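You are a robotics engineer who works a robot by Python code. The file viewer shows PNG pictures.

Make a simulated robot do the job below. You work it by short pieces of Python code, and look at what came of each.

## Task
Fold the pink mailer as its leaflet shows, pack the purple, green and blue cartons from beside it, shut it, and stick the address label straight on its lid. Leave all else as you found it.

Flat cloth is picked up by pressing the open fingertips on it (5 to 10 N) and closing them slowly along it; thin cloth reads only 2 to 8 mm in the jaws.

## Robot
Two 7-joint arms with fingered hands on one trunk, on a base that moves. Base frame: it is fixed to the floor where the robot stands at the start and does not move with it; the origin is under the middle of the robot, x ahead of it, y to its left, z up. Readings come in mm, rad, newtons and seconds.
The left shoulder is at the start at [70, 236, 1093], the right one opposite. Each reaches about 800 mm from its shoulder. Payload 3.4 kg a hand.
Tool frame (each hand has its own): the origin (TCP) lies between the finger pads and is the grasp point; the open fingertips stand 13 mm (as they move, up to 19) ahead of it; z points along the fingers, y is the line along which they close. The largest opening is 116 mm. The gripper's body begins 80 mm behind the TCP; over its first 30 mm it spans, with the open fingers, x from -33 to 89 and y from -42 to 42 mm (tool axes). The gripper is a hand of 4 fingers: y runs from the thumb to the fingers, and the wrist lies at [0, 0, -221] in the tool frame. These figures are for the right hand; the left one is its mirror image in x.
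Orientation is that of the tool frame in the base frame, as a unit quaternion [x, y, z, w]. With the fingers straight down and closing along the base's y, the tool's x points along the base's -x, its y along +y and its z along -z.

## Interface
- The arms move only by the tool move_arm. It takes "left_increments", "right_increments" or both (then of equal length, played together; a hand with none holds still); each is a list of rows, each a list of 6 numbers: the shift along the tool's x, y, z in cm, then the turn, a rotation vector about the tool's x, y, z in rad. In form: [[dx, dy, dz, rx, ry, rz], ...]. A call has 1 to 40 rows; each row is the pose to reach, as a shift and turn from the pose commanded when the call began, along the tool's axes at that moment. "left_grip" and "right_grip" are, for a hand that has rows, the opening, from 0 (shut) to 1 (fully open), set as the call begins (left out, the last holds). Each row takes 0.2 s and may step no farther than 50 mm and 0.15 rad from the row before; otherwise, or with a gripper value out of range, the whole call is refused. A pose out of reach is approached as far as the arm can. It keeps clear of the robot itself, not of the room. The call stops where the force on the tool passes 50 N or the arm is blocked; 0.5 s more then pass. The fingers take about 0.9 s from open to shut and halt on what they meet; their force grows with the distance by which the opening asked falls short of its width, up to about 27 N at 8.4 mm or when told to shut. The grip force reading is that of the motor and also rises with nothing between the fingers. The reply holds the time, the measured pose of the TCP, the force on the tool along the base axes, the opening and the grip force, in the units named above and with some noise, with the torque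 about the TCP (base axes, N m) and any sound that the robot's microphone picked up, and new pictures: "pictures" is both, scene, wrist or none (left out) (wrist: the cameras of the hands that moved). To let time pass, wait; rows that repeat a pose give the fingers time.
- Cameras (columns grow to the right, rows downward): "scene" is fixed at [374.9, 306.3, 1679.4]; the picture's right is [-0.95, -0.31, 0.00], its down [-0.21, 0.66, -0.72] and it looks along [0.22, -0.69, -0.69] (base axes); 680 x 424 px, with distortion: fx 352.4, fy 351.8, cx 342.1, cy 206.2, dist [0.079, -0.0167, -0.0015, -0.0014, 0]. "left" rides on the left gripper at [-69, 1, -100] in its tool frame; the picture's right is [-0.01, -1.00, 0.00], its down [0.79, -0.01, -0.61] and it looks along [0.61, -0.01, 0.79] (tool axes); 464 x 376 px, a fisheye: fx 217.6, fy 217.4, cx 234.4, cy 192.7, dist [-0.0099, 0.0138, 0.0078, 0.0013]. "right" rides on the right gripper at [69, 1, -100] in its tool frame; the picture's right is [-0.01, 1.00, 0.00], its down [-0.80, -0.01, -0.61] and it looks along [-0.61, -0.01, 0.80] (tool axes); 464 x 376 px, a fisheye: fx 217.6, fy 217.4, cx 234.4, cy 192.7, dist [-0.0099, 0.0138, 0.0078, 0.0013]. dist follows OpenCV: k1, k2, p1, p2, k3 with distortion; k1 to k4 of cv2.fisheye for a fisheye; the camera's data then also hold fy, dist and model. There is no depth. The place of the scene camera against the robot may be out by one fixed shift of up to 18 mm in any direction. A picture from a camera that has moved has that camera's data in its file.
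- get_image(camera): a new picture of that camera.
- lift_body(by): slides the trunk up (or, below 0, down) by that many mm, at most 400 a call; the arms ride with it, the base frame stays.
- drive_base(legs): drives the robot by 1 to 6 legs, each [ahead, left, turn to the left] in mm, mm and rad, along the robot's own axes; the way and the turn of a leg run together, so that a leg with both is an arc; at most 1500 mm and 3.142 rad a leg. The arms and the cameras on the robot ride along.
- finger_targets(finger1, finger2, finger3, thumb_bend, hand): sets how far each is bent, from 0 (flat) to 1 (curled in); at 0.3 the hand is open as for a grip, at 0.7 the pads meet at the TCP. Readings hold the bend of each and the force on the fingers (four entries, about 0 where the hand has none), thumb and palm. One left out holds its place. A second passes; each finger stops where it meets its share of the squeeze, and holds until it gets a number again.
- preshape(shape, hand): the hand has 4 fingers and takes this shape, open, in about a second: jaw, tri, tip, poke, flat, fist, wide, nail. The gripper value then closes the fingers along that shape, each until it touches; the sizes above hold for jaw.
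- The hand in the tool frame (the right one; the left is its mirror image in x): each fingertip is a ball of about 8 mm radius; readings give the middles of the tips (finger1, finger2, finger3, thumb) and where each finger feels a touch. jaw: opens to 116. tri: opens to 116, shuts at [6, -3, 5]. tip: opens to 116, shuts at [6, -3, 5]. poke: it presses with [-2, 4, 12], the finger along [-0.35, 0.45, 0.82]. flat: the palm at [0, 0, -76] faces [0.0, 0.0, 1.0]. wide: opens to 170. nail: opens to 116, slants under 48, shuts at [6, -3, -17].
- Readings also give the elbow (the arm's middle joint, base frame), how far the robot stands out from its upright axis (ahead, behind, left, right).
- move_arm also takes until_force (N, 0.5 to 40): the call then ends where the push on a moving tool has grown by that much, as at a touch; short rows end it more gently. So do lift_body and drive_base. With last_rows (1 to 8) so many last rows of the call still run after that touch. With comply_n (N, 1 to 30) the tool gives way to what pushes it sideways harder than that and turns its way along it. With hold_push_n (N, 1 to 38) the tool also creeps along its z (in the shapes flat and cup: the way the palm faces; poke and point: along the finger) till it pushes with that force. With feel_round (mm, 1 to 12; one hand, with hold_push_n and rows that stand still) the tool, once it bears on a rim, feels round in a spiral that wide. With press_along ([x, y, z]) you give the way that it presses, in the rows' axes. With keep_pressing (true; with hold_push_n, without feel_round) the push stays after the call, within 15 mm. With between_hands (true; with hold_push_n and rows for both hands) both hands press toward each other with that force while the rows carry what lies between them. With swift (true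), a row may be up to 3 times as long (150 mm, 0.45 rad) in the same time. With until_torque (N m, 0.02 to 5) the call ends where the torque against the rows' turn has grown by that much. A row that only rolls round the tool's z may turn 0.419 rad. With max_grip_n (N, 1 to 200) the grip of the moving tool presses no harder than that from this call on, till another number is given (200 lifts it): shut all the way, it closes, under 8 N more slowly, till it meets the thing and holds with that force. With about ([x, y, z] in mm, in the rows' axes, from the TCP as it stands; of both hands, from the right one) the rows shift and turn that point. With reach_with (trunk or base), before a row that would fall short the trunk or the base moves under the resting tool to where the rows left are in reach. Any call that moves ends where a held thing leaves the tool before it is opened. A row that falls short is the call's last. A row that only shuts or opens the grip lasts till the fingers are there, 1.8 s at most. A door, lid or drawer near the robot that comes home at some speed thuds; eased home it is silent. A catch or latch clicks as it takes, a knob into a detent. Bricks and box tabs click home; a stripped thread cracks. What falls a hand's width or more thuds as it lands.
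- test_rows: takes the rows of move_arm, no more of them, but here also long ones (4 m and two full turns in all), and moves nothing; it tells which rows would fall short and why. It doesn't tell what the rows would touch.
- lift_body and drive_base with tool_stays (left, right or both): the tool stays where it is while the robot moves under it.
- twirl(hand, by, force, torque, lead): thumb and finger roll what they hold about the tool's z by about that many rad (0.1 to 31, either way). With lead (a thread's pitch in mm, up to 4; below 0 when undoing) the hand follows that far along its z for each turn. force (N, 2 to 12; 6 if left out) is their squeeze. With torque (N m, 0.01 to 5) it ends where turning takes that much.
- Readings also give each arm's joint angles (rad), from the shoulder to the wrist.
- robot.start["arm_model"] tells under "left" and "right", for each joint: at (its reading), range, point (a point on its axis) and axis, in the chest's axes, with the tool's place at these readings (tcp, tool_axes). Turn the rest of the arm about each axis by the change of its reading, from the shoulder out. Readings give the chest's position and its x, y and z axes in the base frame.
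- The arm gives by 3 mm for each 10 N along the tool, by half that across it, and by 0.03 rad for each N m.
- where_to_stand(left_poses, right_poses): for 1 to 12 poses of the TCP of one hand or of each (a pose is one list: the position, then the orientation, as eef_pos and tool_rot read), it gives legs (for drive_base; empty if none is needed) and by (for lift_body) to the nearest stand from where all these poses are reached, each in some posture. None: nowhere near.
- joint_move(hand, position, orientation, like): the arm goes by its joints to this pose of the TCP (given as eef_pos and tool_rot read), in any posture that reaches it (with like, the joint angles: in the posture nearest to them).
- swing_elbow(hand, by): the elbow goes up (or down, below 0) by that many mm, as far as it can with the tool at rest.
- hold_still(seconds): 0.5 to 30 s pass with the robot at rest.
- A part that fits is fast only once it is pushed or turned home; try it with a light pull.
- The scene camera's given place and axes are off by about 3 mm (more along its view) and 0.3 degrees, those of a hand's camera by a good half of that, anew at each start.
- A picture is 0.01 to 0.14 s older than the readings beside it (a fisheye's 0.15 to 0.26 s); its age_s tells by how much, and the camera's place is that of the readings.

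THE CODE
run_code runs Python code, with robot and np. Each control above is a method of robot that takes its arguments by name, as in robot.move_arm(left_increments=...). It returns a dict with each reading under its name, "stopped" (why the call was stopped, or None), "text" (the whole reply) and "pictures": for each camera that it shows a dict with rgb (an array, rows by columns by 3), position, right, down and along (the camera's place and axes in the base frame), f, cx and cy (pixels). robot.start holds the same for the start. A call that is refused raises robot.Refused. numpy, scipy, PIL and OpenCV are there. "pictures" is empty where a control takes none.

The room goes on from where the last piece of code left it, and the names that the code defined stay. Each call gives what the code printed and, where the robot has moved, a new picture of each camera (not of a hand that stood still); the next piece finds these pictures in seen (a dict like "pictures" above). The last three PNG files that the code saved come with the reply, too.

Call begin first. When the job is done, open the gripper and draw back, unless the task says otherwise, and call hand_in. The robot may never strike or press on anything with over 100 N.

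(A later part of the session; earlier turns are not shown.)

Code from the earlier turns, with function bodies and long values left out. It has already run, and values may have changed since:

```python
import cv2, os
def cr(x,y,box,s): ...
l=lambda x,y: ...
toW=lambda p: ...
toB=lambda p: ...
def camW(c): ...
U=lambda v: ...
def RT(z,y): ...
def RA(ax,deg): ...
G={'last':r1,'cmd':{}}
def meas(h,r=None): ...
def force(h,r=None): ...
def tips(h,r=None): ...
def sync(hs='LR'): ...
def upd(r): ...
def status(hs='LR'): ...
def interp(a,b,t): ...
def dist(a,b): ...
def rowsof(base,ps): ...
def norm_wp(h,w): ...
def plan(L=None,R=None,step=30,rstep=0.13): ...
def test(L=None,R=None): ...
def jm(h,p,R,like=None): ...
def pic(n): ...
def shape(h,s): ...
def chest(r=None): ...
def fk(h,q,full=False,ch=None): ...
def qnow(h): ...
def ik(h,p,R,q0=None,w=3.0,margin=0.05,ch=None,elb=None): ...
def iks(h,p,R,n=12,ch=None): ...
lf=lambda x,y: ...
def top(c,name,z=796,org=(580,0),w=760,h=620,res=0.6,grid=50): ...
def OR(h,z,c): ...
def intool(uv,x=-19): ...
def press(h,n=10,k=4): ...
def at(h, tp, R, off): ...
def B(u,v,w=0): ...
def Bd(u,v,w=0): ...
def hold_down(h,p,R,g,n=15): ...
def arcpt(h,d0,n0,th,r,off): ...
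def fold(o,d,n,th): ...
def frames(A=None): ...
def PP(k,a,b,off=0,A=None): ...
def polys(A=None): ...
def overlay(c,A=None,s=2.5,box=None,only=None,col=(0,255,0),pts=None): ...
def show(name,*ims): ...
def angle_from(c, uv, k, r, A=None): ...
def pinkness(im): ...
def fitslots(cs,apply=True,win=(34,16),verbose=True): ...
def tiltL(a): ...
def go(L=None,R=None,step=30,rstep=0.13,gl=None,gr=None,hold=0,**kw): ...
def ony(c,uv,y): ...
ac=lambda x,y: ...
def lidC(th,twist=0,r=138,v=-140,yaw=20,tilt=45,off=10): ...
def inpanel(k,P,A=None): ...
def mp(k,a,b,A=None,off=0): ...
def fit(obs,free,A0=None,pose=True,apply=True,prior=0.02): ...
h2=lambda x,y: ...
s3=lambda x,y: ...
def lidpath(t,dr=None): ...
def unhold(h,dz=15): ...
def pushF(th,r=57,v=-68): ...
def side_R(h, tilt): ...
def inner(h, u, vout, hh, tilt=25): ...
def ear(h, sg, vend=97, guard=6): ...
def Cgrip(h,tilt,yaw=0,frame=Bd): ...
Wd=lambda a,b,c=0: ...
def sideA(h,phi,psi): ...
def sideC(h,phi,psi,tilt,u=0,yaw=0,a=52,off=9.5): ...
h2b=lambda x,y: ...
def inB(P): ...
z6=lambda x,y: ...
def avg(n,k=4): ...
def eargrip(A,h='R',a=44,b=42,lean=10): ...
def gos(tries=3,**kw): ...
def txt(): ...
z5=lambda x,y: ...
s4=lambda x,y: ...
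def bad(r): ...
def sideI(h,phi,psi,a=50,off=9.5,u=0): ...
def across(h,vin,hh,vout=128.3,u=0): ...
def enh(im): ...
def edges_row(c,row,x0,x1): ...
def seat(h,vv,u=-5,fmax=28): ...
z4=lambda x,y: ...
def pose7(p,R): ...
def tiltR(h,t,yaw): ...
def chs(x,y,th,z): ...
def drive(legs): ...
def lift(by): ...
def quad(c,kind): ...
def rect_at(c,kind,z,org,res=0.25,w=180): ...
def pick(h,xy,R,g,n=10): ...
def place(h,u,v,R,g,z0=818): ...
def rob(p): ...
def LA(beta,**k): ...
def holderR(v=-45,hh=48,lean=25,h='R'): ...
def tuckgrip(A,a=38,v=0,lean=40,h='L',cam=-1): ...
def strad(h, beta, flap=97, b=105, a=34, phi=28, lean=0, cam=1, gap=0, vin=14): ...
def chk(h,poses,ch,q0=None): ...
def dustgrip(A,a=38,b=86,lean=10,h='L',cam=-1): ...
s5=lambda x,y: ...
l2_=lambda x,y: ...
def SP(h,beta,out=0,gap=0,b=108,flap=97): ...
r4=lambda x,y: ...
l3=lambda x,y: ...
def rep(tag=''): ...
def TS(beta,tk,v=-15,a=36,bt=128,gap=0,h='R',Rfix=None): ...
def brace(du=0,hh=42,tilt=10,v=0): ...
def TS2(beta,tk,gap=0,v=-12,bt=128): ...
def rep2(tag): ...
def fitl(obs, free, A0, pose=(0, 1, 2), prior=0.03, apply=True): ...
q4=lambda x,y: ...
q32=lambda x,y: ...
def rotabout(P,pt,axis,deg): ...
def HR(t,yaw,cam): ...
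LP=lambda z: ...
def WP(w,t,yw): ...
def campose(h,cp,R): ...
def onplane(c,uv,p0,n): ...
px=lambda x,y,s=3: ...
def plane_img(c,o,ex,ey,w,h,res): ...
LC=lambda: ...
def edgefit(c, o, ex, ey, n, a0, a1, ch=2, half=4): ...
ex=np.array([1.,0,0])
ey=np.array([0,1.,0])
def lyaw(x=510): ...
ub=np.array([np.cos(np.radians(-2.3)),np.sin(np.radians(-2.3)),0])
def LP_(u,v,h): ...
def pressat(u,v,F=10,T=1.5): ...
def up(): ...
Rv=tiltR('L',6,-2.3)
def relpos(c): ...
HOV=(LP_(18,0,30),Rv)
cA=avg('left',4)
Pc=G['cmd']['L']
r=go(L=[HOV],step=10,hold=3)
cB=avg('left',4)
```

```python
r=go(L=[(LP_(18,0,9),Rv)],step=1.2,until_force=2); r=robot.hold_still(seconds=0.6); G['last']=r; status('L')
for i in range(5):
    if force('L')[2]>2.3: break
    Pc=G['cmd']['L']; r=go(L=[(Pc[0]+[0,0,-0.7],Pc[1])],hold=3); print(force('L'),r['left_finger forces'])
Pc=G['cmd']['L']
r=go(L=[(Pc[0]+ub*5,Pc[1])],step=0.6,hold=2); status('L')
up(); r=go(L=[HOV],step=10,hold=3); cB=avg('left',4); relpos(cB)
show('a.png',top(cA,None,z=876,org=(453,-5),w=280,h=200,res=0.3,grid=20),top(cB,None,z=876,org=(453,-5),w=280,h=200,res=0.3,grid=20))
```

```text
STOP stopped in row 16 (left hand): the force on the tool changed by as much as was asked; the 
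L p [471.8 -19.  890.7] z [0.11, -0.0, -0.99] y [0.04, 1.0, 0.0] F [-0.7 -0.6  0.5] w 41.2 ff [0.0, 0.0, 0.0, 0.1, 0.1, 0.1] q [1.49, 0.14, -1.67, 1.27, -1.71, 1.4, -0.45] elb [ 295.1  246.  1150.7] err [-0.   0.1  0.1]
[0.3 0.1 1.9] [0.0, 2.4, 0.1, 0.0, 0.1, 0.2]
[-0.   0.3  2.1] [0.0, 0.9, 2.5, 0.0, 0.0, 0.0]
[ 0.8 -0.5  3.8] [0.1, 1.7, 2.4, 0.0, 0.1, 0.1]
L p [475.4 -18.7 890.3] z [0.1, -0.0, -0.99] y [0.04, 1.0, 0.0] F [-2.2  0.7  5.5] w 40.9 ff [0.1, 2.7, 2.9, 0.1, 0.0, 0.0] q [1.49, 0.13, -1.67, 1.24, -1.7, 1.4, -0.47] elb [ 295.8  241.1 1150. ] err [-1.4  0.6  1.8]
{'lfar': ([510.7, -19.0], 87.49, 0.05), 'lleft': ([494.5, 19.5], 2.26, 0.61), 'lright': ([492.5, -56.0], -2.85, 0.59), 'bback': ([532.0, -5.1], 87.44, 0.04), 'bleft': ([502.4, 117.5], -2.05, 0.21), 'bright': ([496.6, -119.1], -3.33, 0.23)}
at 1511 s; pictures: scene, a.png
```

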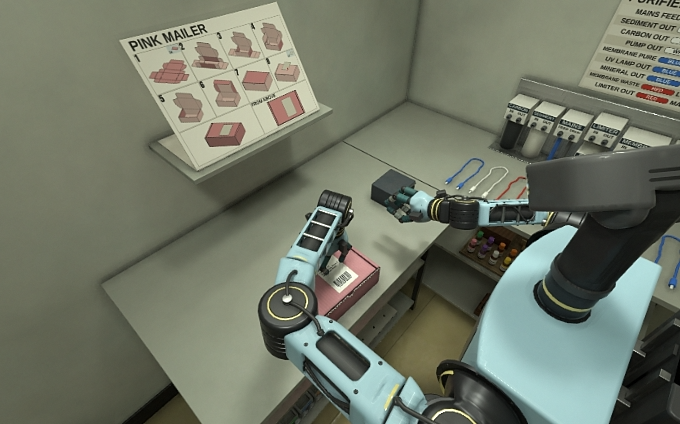

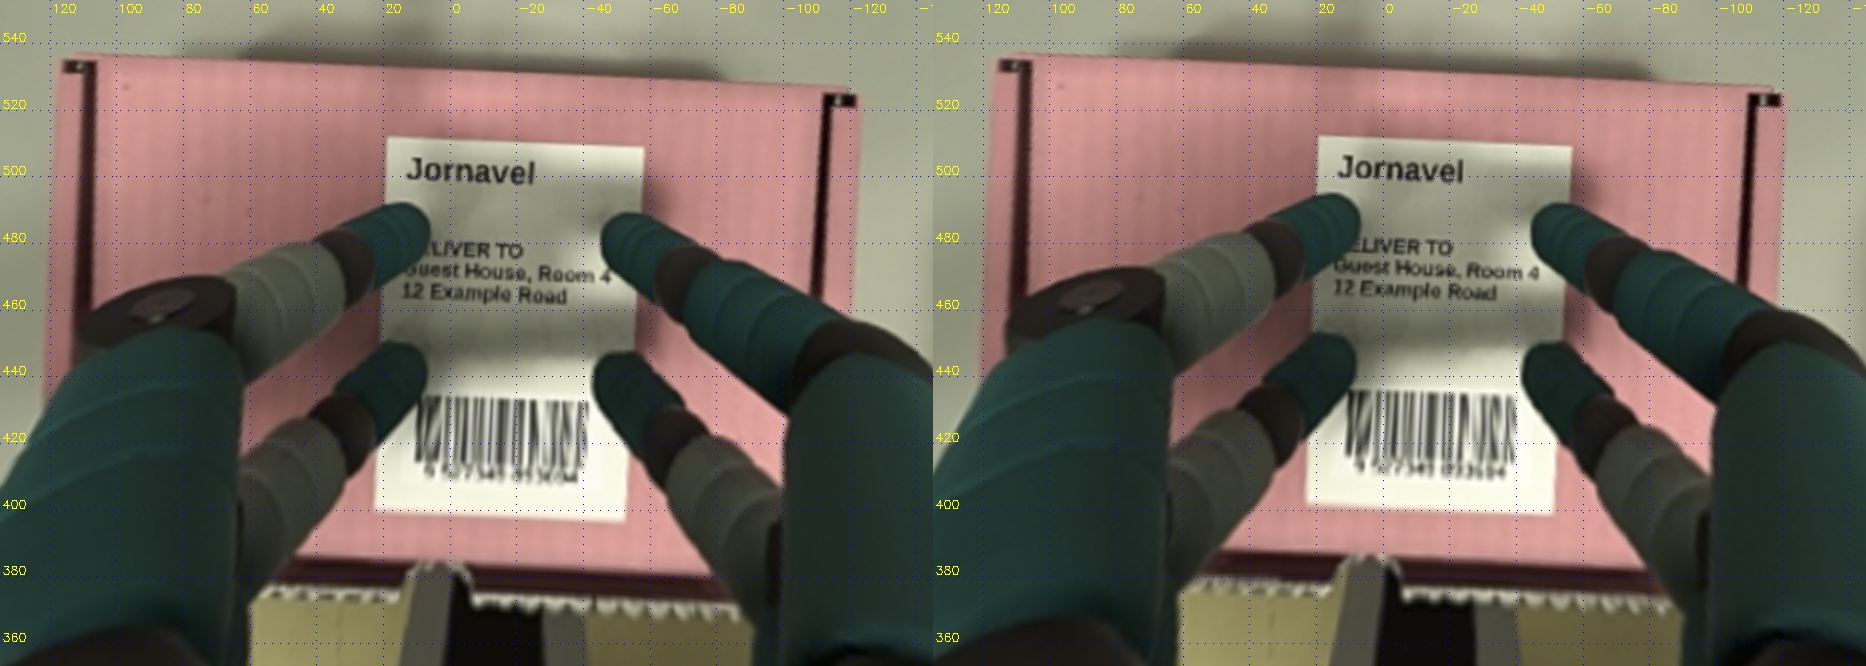

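```python
r=go(L=[(LP_(12,0,22),Rv)],step=8)
r=go(L=[(LP_(12,0,9),Rv)],step=1.2,until_force=2); r=robot.hold_still(seconds=0.6); G['last']=r
for i in range(5):
    if force('L')[2]>2.3: break
    Pc=G['cmd']['L']; r=go(L=[(Pc[0]+[0,0,-0.7],Pc[1])],hold=3)
Pc=G['cmd']['L']; print(tips('L')[1:3],force('L'))
for k in (5,10,14):
    r=go(L=[(Pc[0]+ub*k+[0,0,0.03*k],Pc[1])],step=1,hold=2); print(k,tips('L')[1:3].round(1).tolist(),force('L'))
up(); r=go(L=[HOV],step=10,hold=3); cB=avg('left',4); relpos(cB)
show('a.png',top(cA,None,z=876,org=(453,-5),w=280,h=200,res=0.3,grid=20),top(cB,None,z=876,org=(453,-5),w=280,h=200,res=0.3,grid=20))
```

```text
STOP stopped in row 9 (left hand): the force on the tool changed by as much as was asked; the c
[[448.2  10.4 883. ]
 [444.6 -45.5 883.3]] [ 0.4 -1.1  4.1]
5 [[451.2, 11.0, 883.5], [448.6, -44.9, 883.3]] [-1.7  0.6  4.8]
10 [[458.3, 8.7, 883.5], [455.7, -47.2, 883.4]] [-0.9 -0.1  4.4]
14 [[460.7, 10.0, 882.9], [458.5, -46.8, 883.0]] [-0.4 -0.2  3.3]
{'lfar': ([510.6, -19.0], 87.61, 0.05), 'lleft': ([494.5, 19.4], 0.88, 0.63), 'lright': ([492.5, -56.9], -2.68, 0.36), 'bback': ([532.0, -5.1], 87.53, 0.05), 'bleft': ([502.4, 117.7], -2.32, 0.21), 'bright': ([496.5, -120.8], -3.05, 0.25)}
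at 1524 s; pictures: scene, a.png
```

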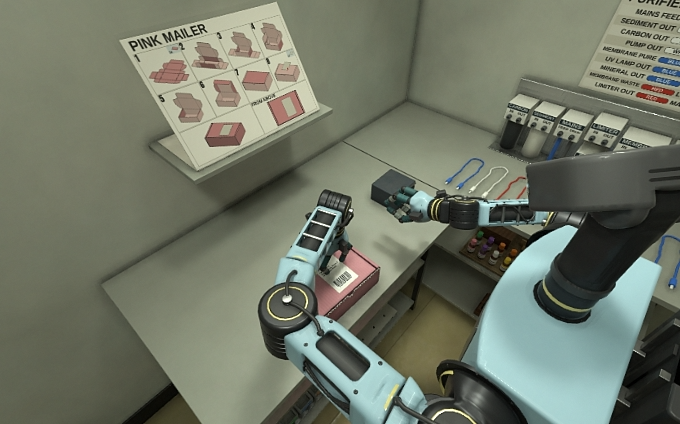

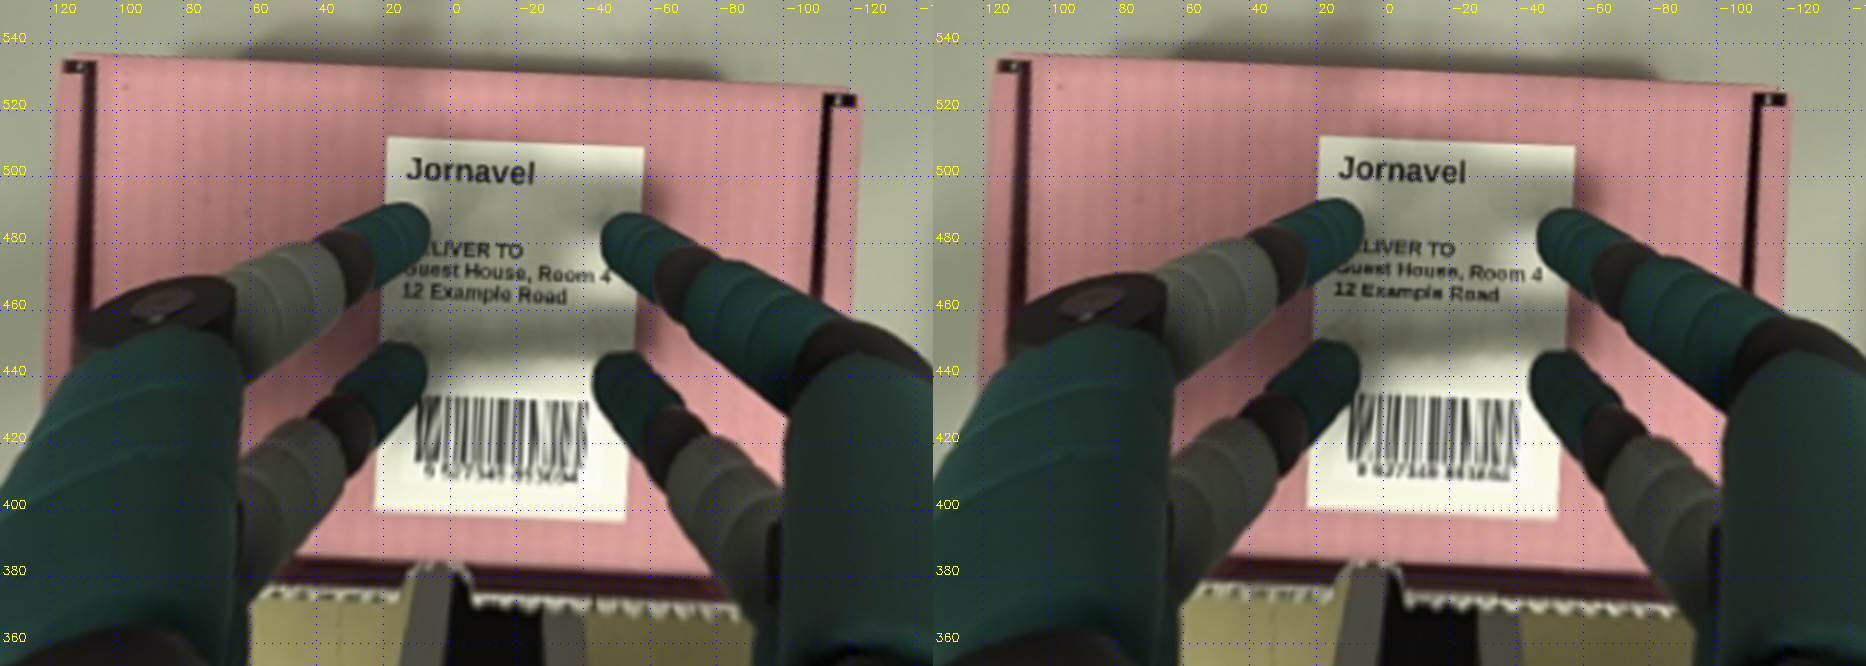

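```python
Rv=tiltR('L',8,-2.3)
test(L=[(LP_(-31,0,14),Rv),(LP_(67,0,14),Rv)])
def wipe(op,F=7):
    go(L=[(LP_(-30,0,26),Rv)],step=15,gl=op,hold=3)
    r=go(L=[(LP_(-30,0,8),Rv)],step=1.5,until_force=2)
    r=go(L=[G['cmd']['L']],hold=5,hold_push_n=F)
    Pc=G['cmd']['L']; print('start',tips('L')[1:3].round(1).tolist(),force('L'))
    r=go(L=[(Pc[0]+ub*96+[0,0,2.0],Pc[1])],step=3.2,hold=2,hold_push_n=F); print('end',tips('L')[1:3].round(1).tolist(),force('L'),r['left_finger forces'])
    up()
wipe(0.36)
r=go(L=[HOV],step=10,hold=3); cB=avg('left',4); relpos(cB)
show('a.png',top(cA,None,z=876,org=(453,-5),w=280,h=200,res=0.3,grid=20),top(cB,None,z=876,org=(453,-5),w=280,h=200,res=0.3,grid=20))
```

```text
every row is in reach
left fingertips at the last pose, as now bent (base frame): [[664.0, -262.0, 889.0], [631.0, -245.0, 882.0], [605.0, -296.0, 882.0], [639.0, -312.0, 889.0]]
   STOP stopped in row 11 (left hand): the force on the tool changed by as much as was asked; the 
start [[406.1, 13.3, 881.2], [403.9, -44.7, 882.1]] [-1.4  0.8  6.3]
end [[501.6, 9.9, 885.0], [498.7, -49.1, 885.0]] [-2.3  0.7  6.1] [0.1, 3.5, 3.0, 0.0, 0.0, 0.1]
{'lfar': ([509.5, -19.0], 87.61, 0.06), 'lleft': ([494.5, 18.9], -2.8, 0.46), 'lright': ([492.5, -57.8], -3.12, 0.29), 'bback': ([530.9, -5.0], 87.42, 0.06), 'bleft': ([502.4, 117.4], -2.14, 0.24), 'bright': ([496.5, -121.6], -3.57, 0.29)}
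at 1540 s; pictures: scene, a.png
```

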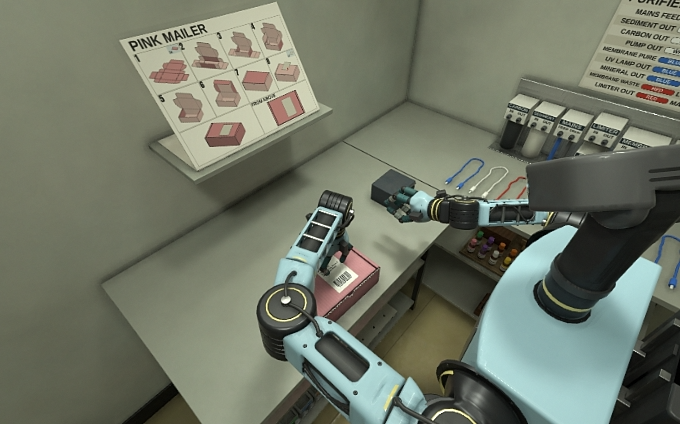

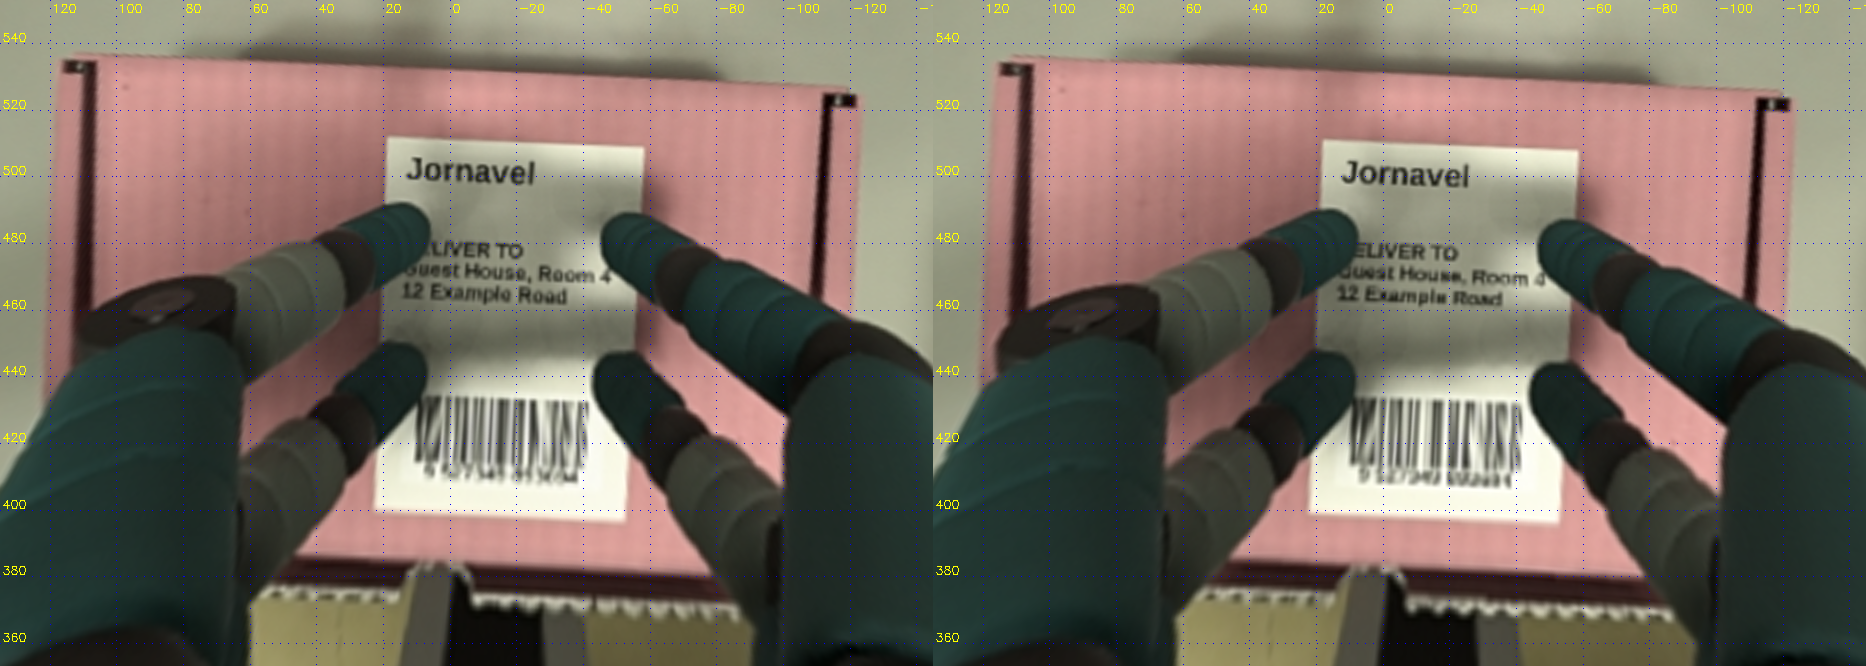

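```python
wipe(0.19,8); wipe(0.03,8)
VL3=campose('L',(455,-5,1085),tiltR('L',33,-2.3))
r=go(L=[(LP_(40,0,60),Rv)],step=12); r=go(L=[VL3],gl=1.0,step=20,rstep=0.1,until_force=4,hold=2); status('L')
cL=avg('left',5); o=np.array([0,0,876.])
for k,(a0,a1,ch) in dict(lfar=((508.5,-52),(511,14),1),lnear=((394.5,-48),(397.5,18),1),lleft=((402,22.5),(507,19),1),lright=((400,-52.5),(504,-57.5),1),bback=((527,-100),(535,95),0)).items():
    m,a,s=edgefit(cL,o,ex,ey,40,a0,a1,ch,4); print(k,m.round(1),round(a,2),round(s,2))
show('a.png',top(cL,None,z=876,org=(453,-5),w=280,h=200,res=0.2,grid=0))
```

```text
STOP stopped in row 12 (left hand): the force on the tool changed by as much as was asked; the 
start [[404.8, 2.6, 880.7], [403.3, -35.3, 882.1]] [0.  0.2 7.5]
end [[499.3, -0.6, 884.2], [498.0, -38.3, 883.5]] [-2.9 -0.9  7.4] [0.0, 5.9, 1.4, 0.0, 0.0, 0.0]
   STOP stopped in row 10 (left hand): the force on the tool changed by as much as was asked; the 
start [[407.8, -6.1, 882.3], [407.6, -25.1, 881.7]] [ 0.2 -0.9  8.1]
end [[502.7, -11.3, 884.9], [503.0, -31.3, 884.9]] [-2.   0.4  4.8] [0.0, 4.3, 1.8, 0.0, 0.0, 0.1]
L p [450.7  -7.7 964.7] z [0.55, -0.02, -0.84] y [0.04, 1.0, 0.0] F [-0.1 -0.5 -0.4] w 114.6 ff [0.1, 0.1, 0.1, 0.0, 0.0, 0.0] q [1.66, 0.32, -1.73, 1.87, -2.12, 1.41, 0.02] elb [ 290.9  298.7 1196.3] err [-0.9 -1.8  1.1]
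lfar [511.9 -19.1] 88.47 0.58
lnear [397.6 -15.1] 87.53 0.07
lleft [454.5  21.4] -2.23 0.02
lright [452.  -55.1] -2.95 0.09
bback [531.9  -2.5] 87.54 0.25
at 1573 s; pictures: scene, left, a.png
```

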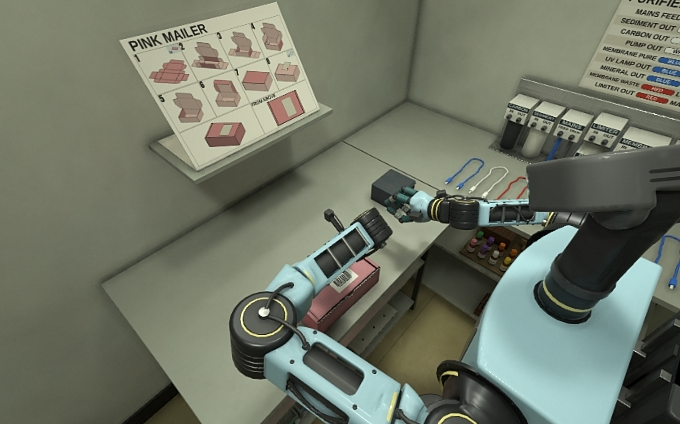

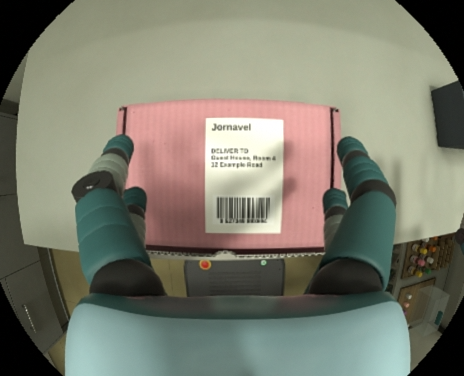

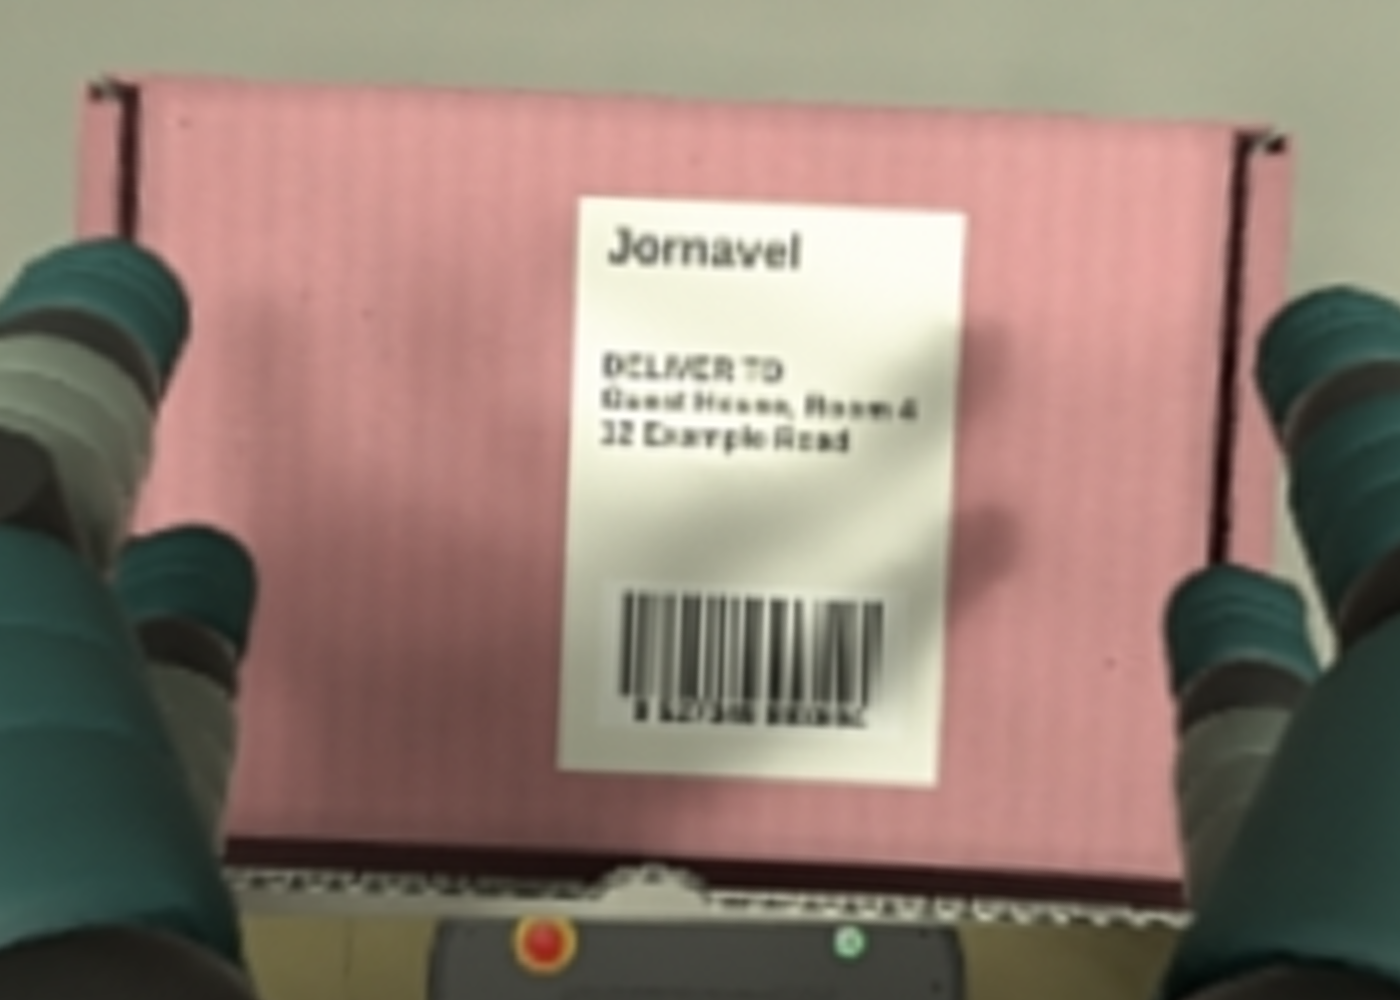

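```python
wl=[((440,60,1020),tiltR('L',25,-2)),((380,280,1020),tiltR('L',10,0))]
test(L=wl)
r=go(L=wl,step=25,until_force=5); status('L')
r=go(R=[((440,-260,1010),HR(24,10,-1))],gr=1.0,step=15,until_force=5,hold=3); status('R')
cR=avg('right',3)
r=drive([[-110,0,0]])
r=robot.hold_still(seconds=15); G['last']=r; print([l for l in r['text'].split('\n') if 'sound' in l.lower()]); status()
cS=avg('scene',4); cL=avg('left',2); cR2=avg('right',2)
show('a.png',cv2.resize(cS['rgb'],None,fx=2,fy=2,interpolation=cv2.INTER_CUBIC))
show('b.png',overlay(cS,s=7,box=(260,225,400,350),only=[]),overlay(cR2,s=2,only=[]))
s0=robot.start['pictures']['scene']['rgb']
show('c.png',cv2.resize(s0,None,fx=2,fy=2,interpolation=cv2.INTER_CUBIC))
```

```text
every row is in reach
left fingertips at the last pose, as now bent (base frame): [[675.0, 104.0, 1020.0], [641.0, 120.0, 1013.0], [587.0, 0.0, 1013.0], [621.0, -16.0, 1021.0]]
L p [ 381.3  278.  1020.4] z [0.17, 0.0, -0.98] y [-0.0, 1.0, 0.0] F [-0.5 -0.4 -0.1] w 114.6 ff [0.0, 0.1, 0.1, 0.1, 0.0, 0.0] q [1.74, 1.28, -1.54, 2.14, -1.57, 1.59, -0.7] elb [ 127.7  493.5 1198.9] err [ 1.3 -2.   0.4]
R p [ 439.8 -260.3 1010.8] z [0.9, 0.16, -0.4] y [-0.39, -0.08, -0.92] F [-0.2 -0.3  0.2] w 115.0 ff [0.0, 0.1, 0.0, 0.0, 0.0, 0.0] q [-0.54, 1.37, 0.25, 2.49, 0.24, -0.75, -2.0] elb [  19.4 -502.3 1121.2] err [-0.2 -0.3  0.8]
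base in W [-158.8    4.6] -0.003 None
[]
L p [ 271.6  279.6 1020.9] z [0.18, 0.01, -0.98] y [-0.0, 1.0, 0.01] F [-0.6  0.5 -1.2] w 114.6 ff [0.1, 0.1, 0.0, 0.0, 0.1, 0.0] q [1.74, 1.28, -1.54, 2.14, -1.56, 1.6, -0.7] elb [  19.4  494.5 1195.6] err [-0.5 -0.3  0.7]
R p [ 330.4 -259.5 1009.5] z [0.9, 0.16, -0.4] y [-0.39, -0.07, -0.92] F [-0.2  0.2  0.7] w 115.0 ff [0.0, 0.0, 0.1, 0.0, 0.1, 0.0] q [-0.54, 1.37, 0.25, 2.49, 0.24, -0.74, -2.0] elb [ -95.7 -502.1 1122. ] err [-1.4  0.6  0.5]
at 1605 s; pictures: scene, right, left, a.png, b.png, c.png
```

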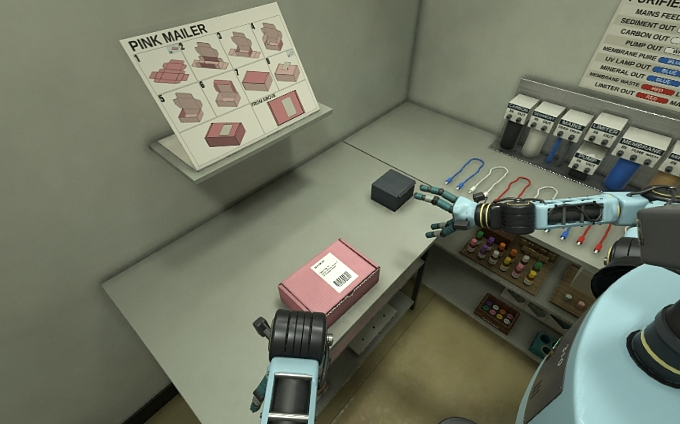

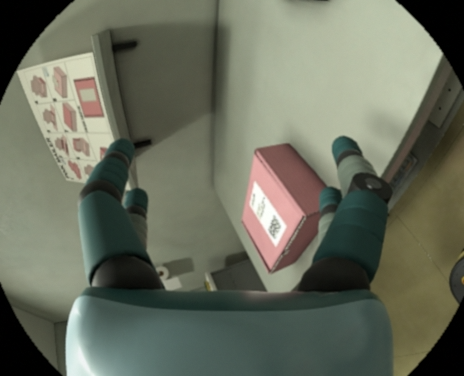

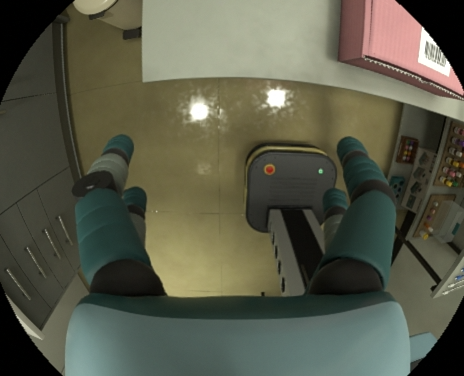

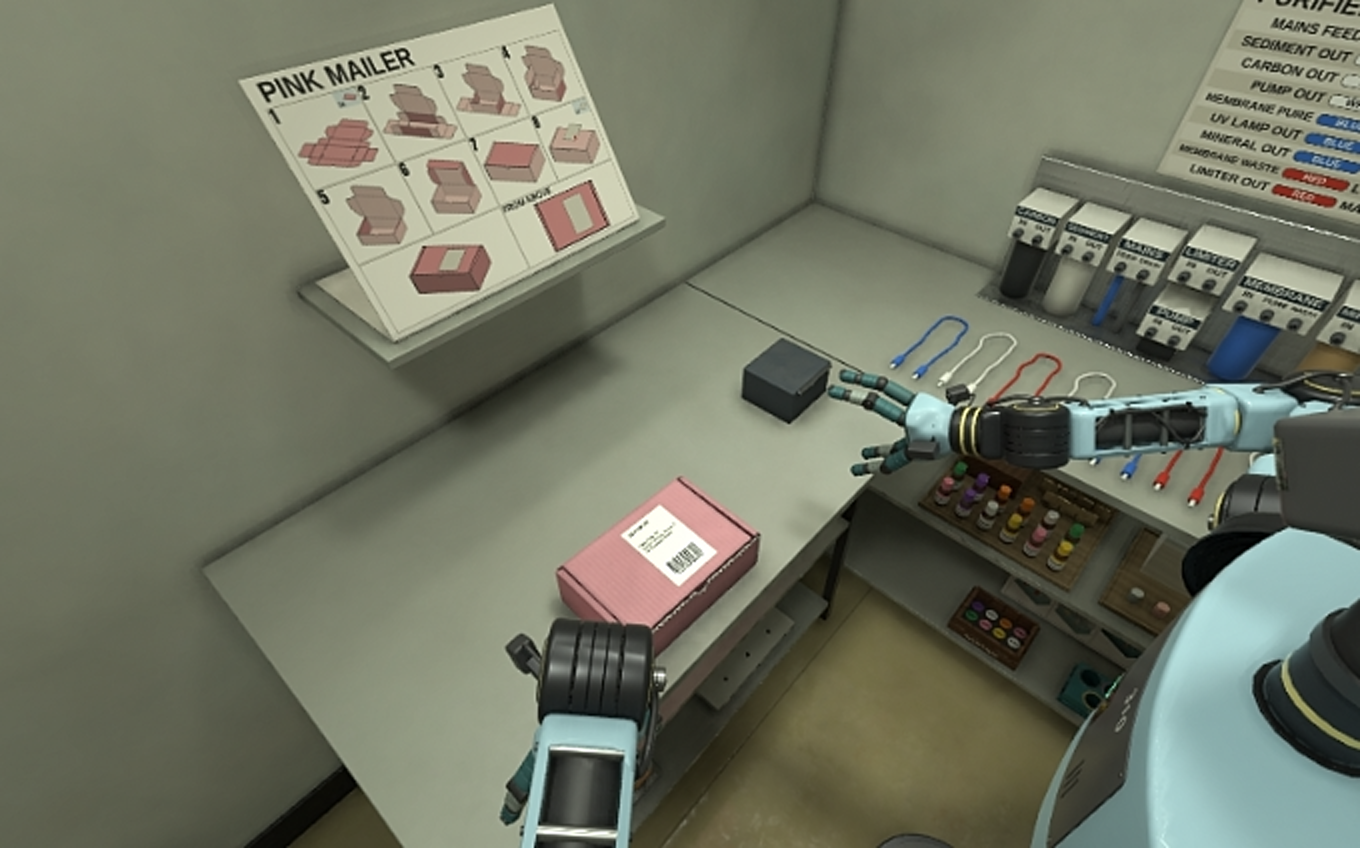

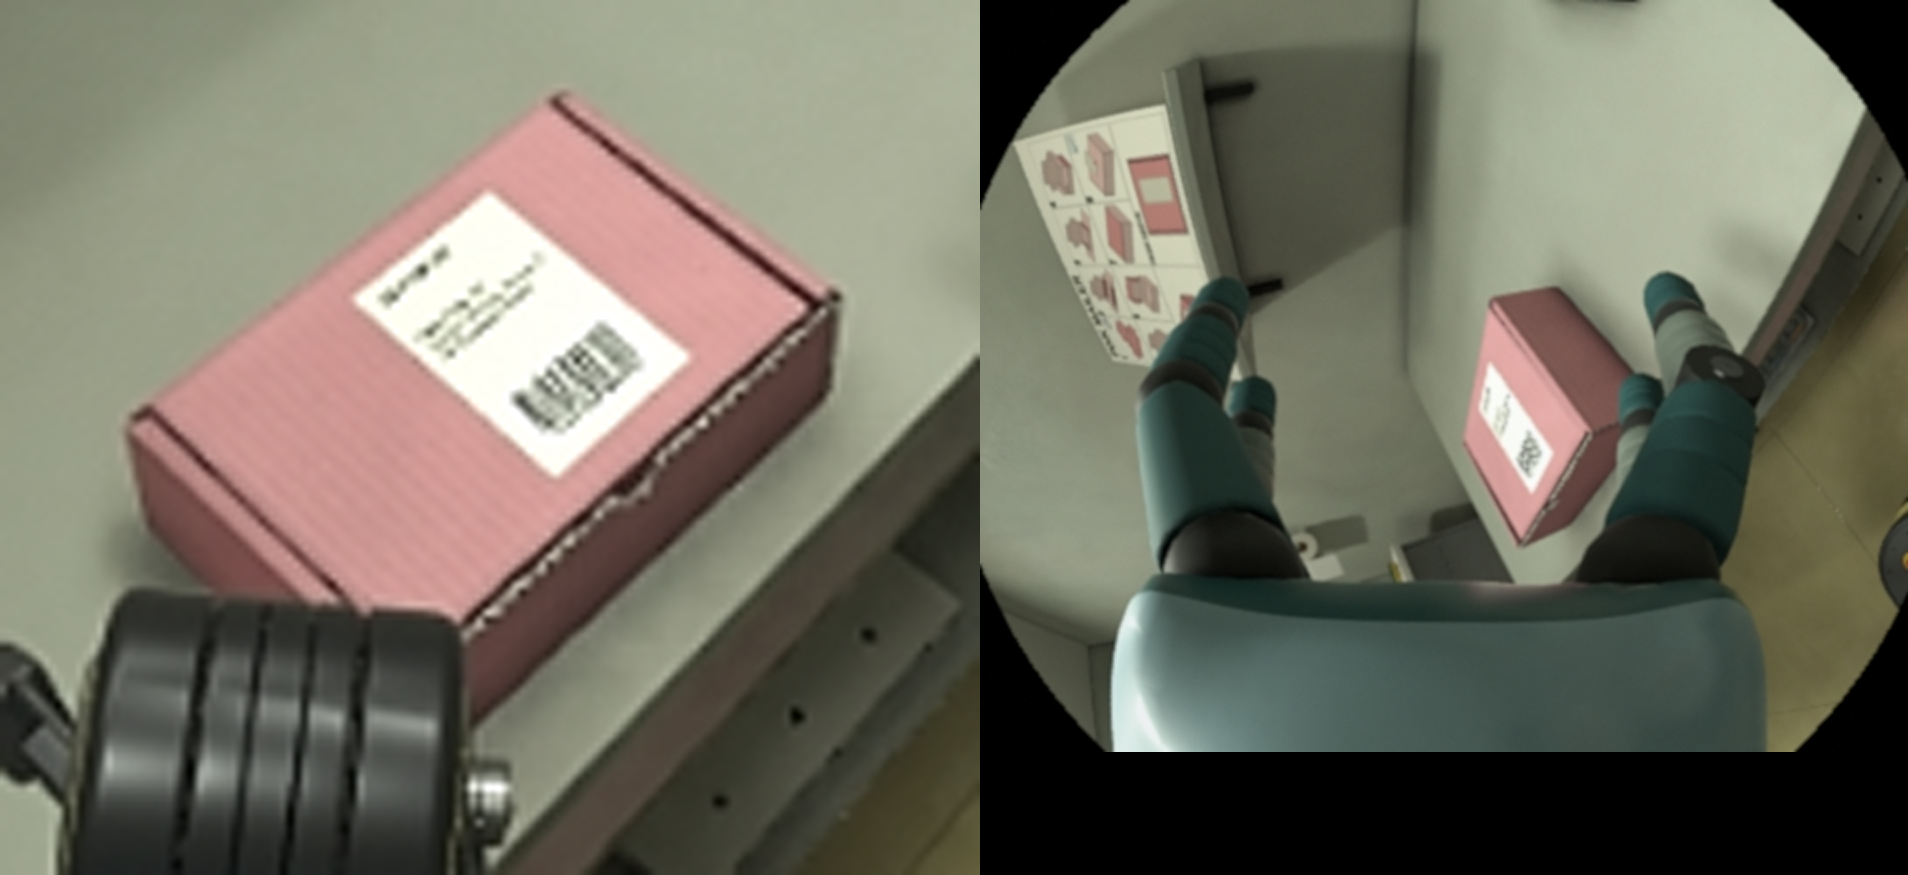

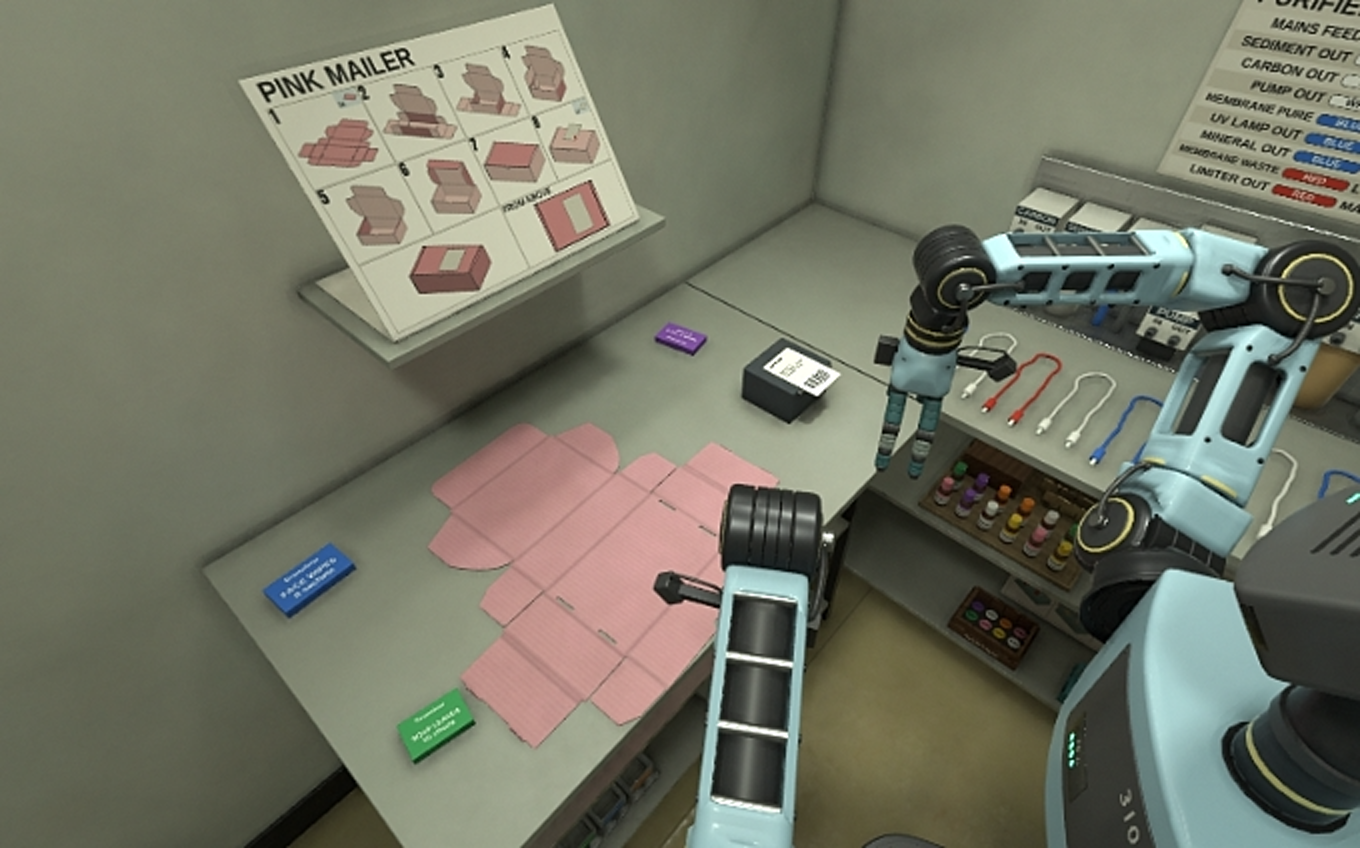

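Request:
hand_in()

```text
Handed in.
```

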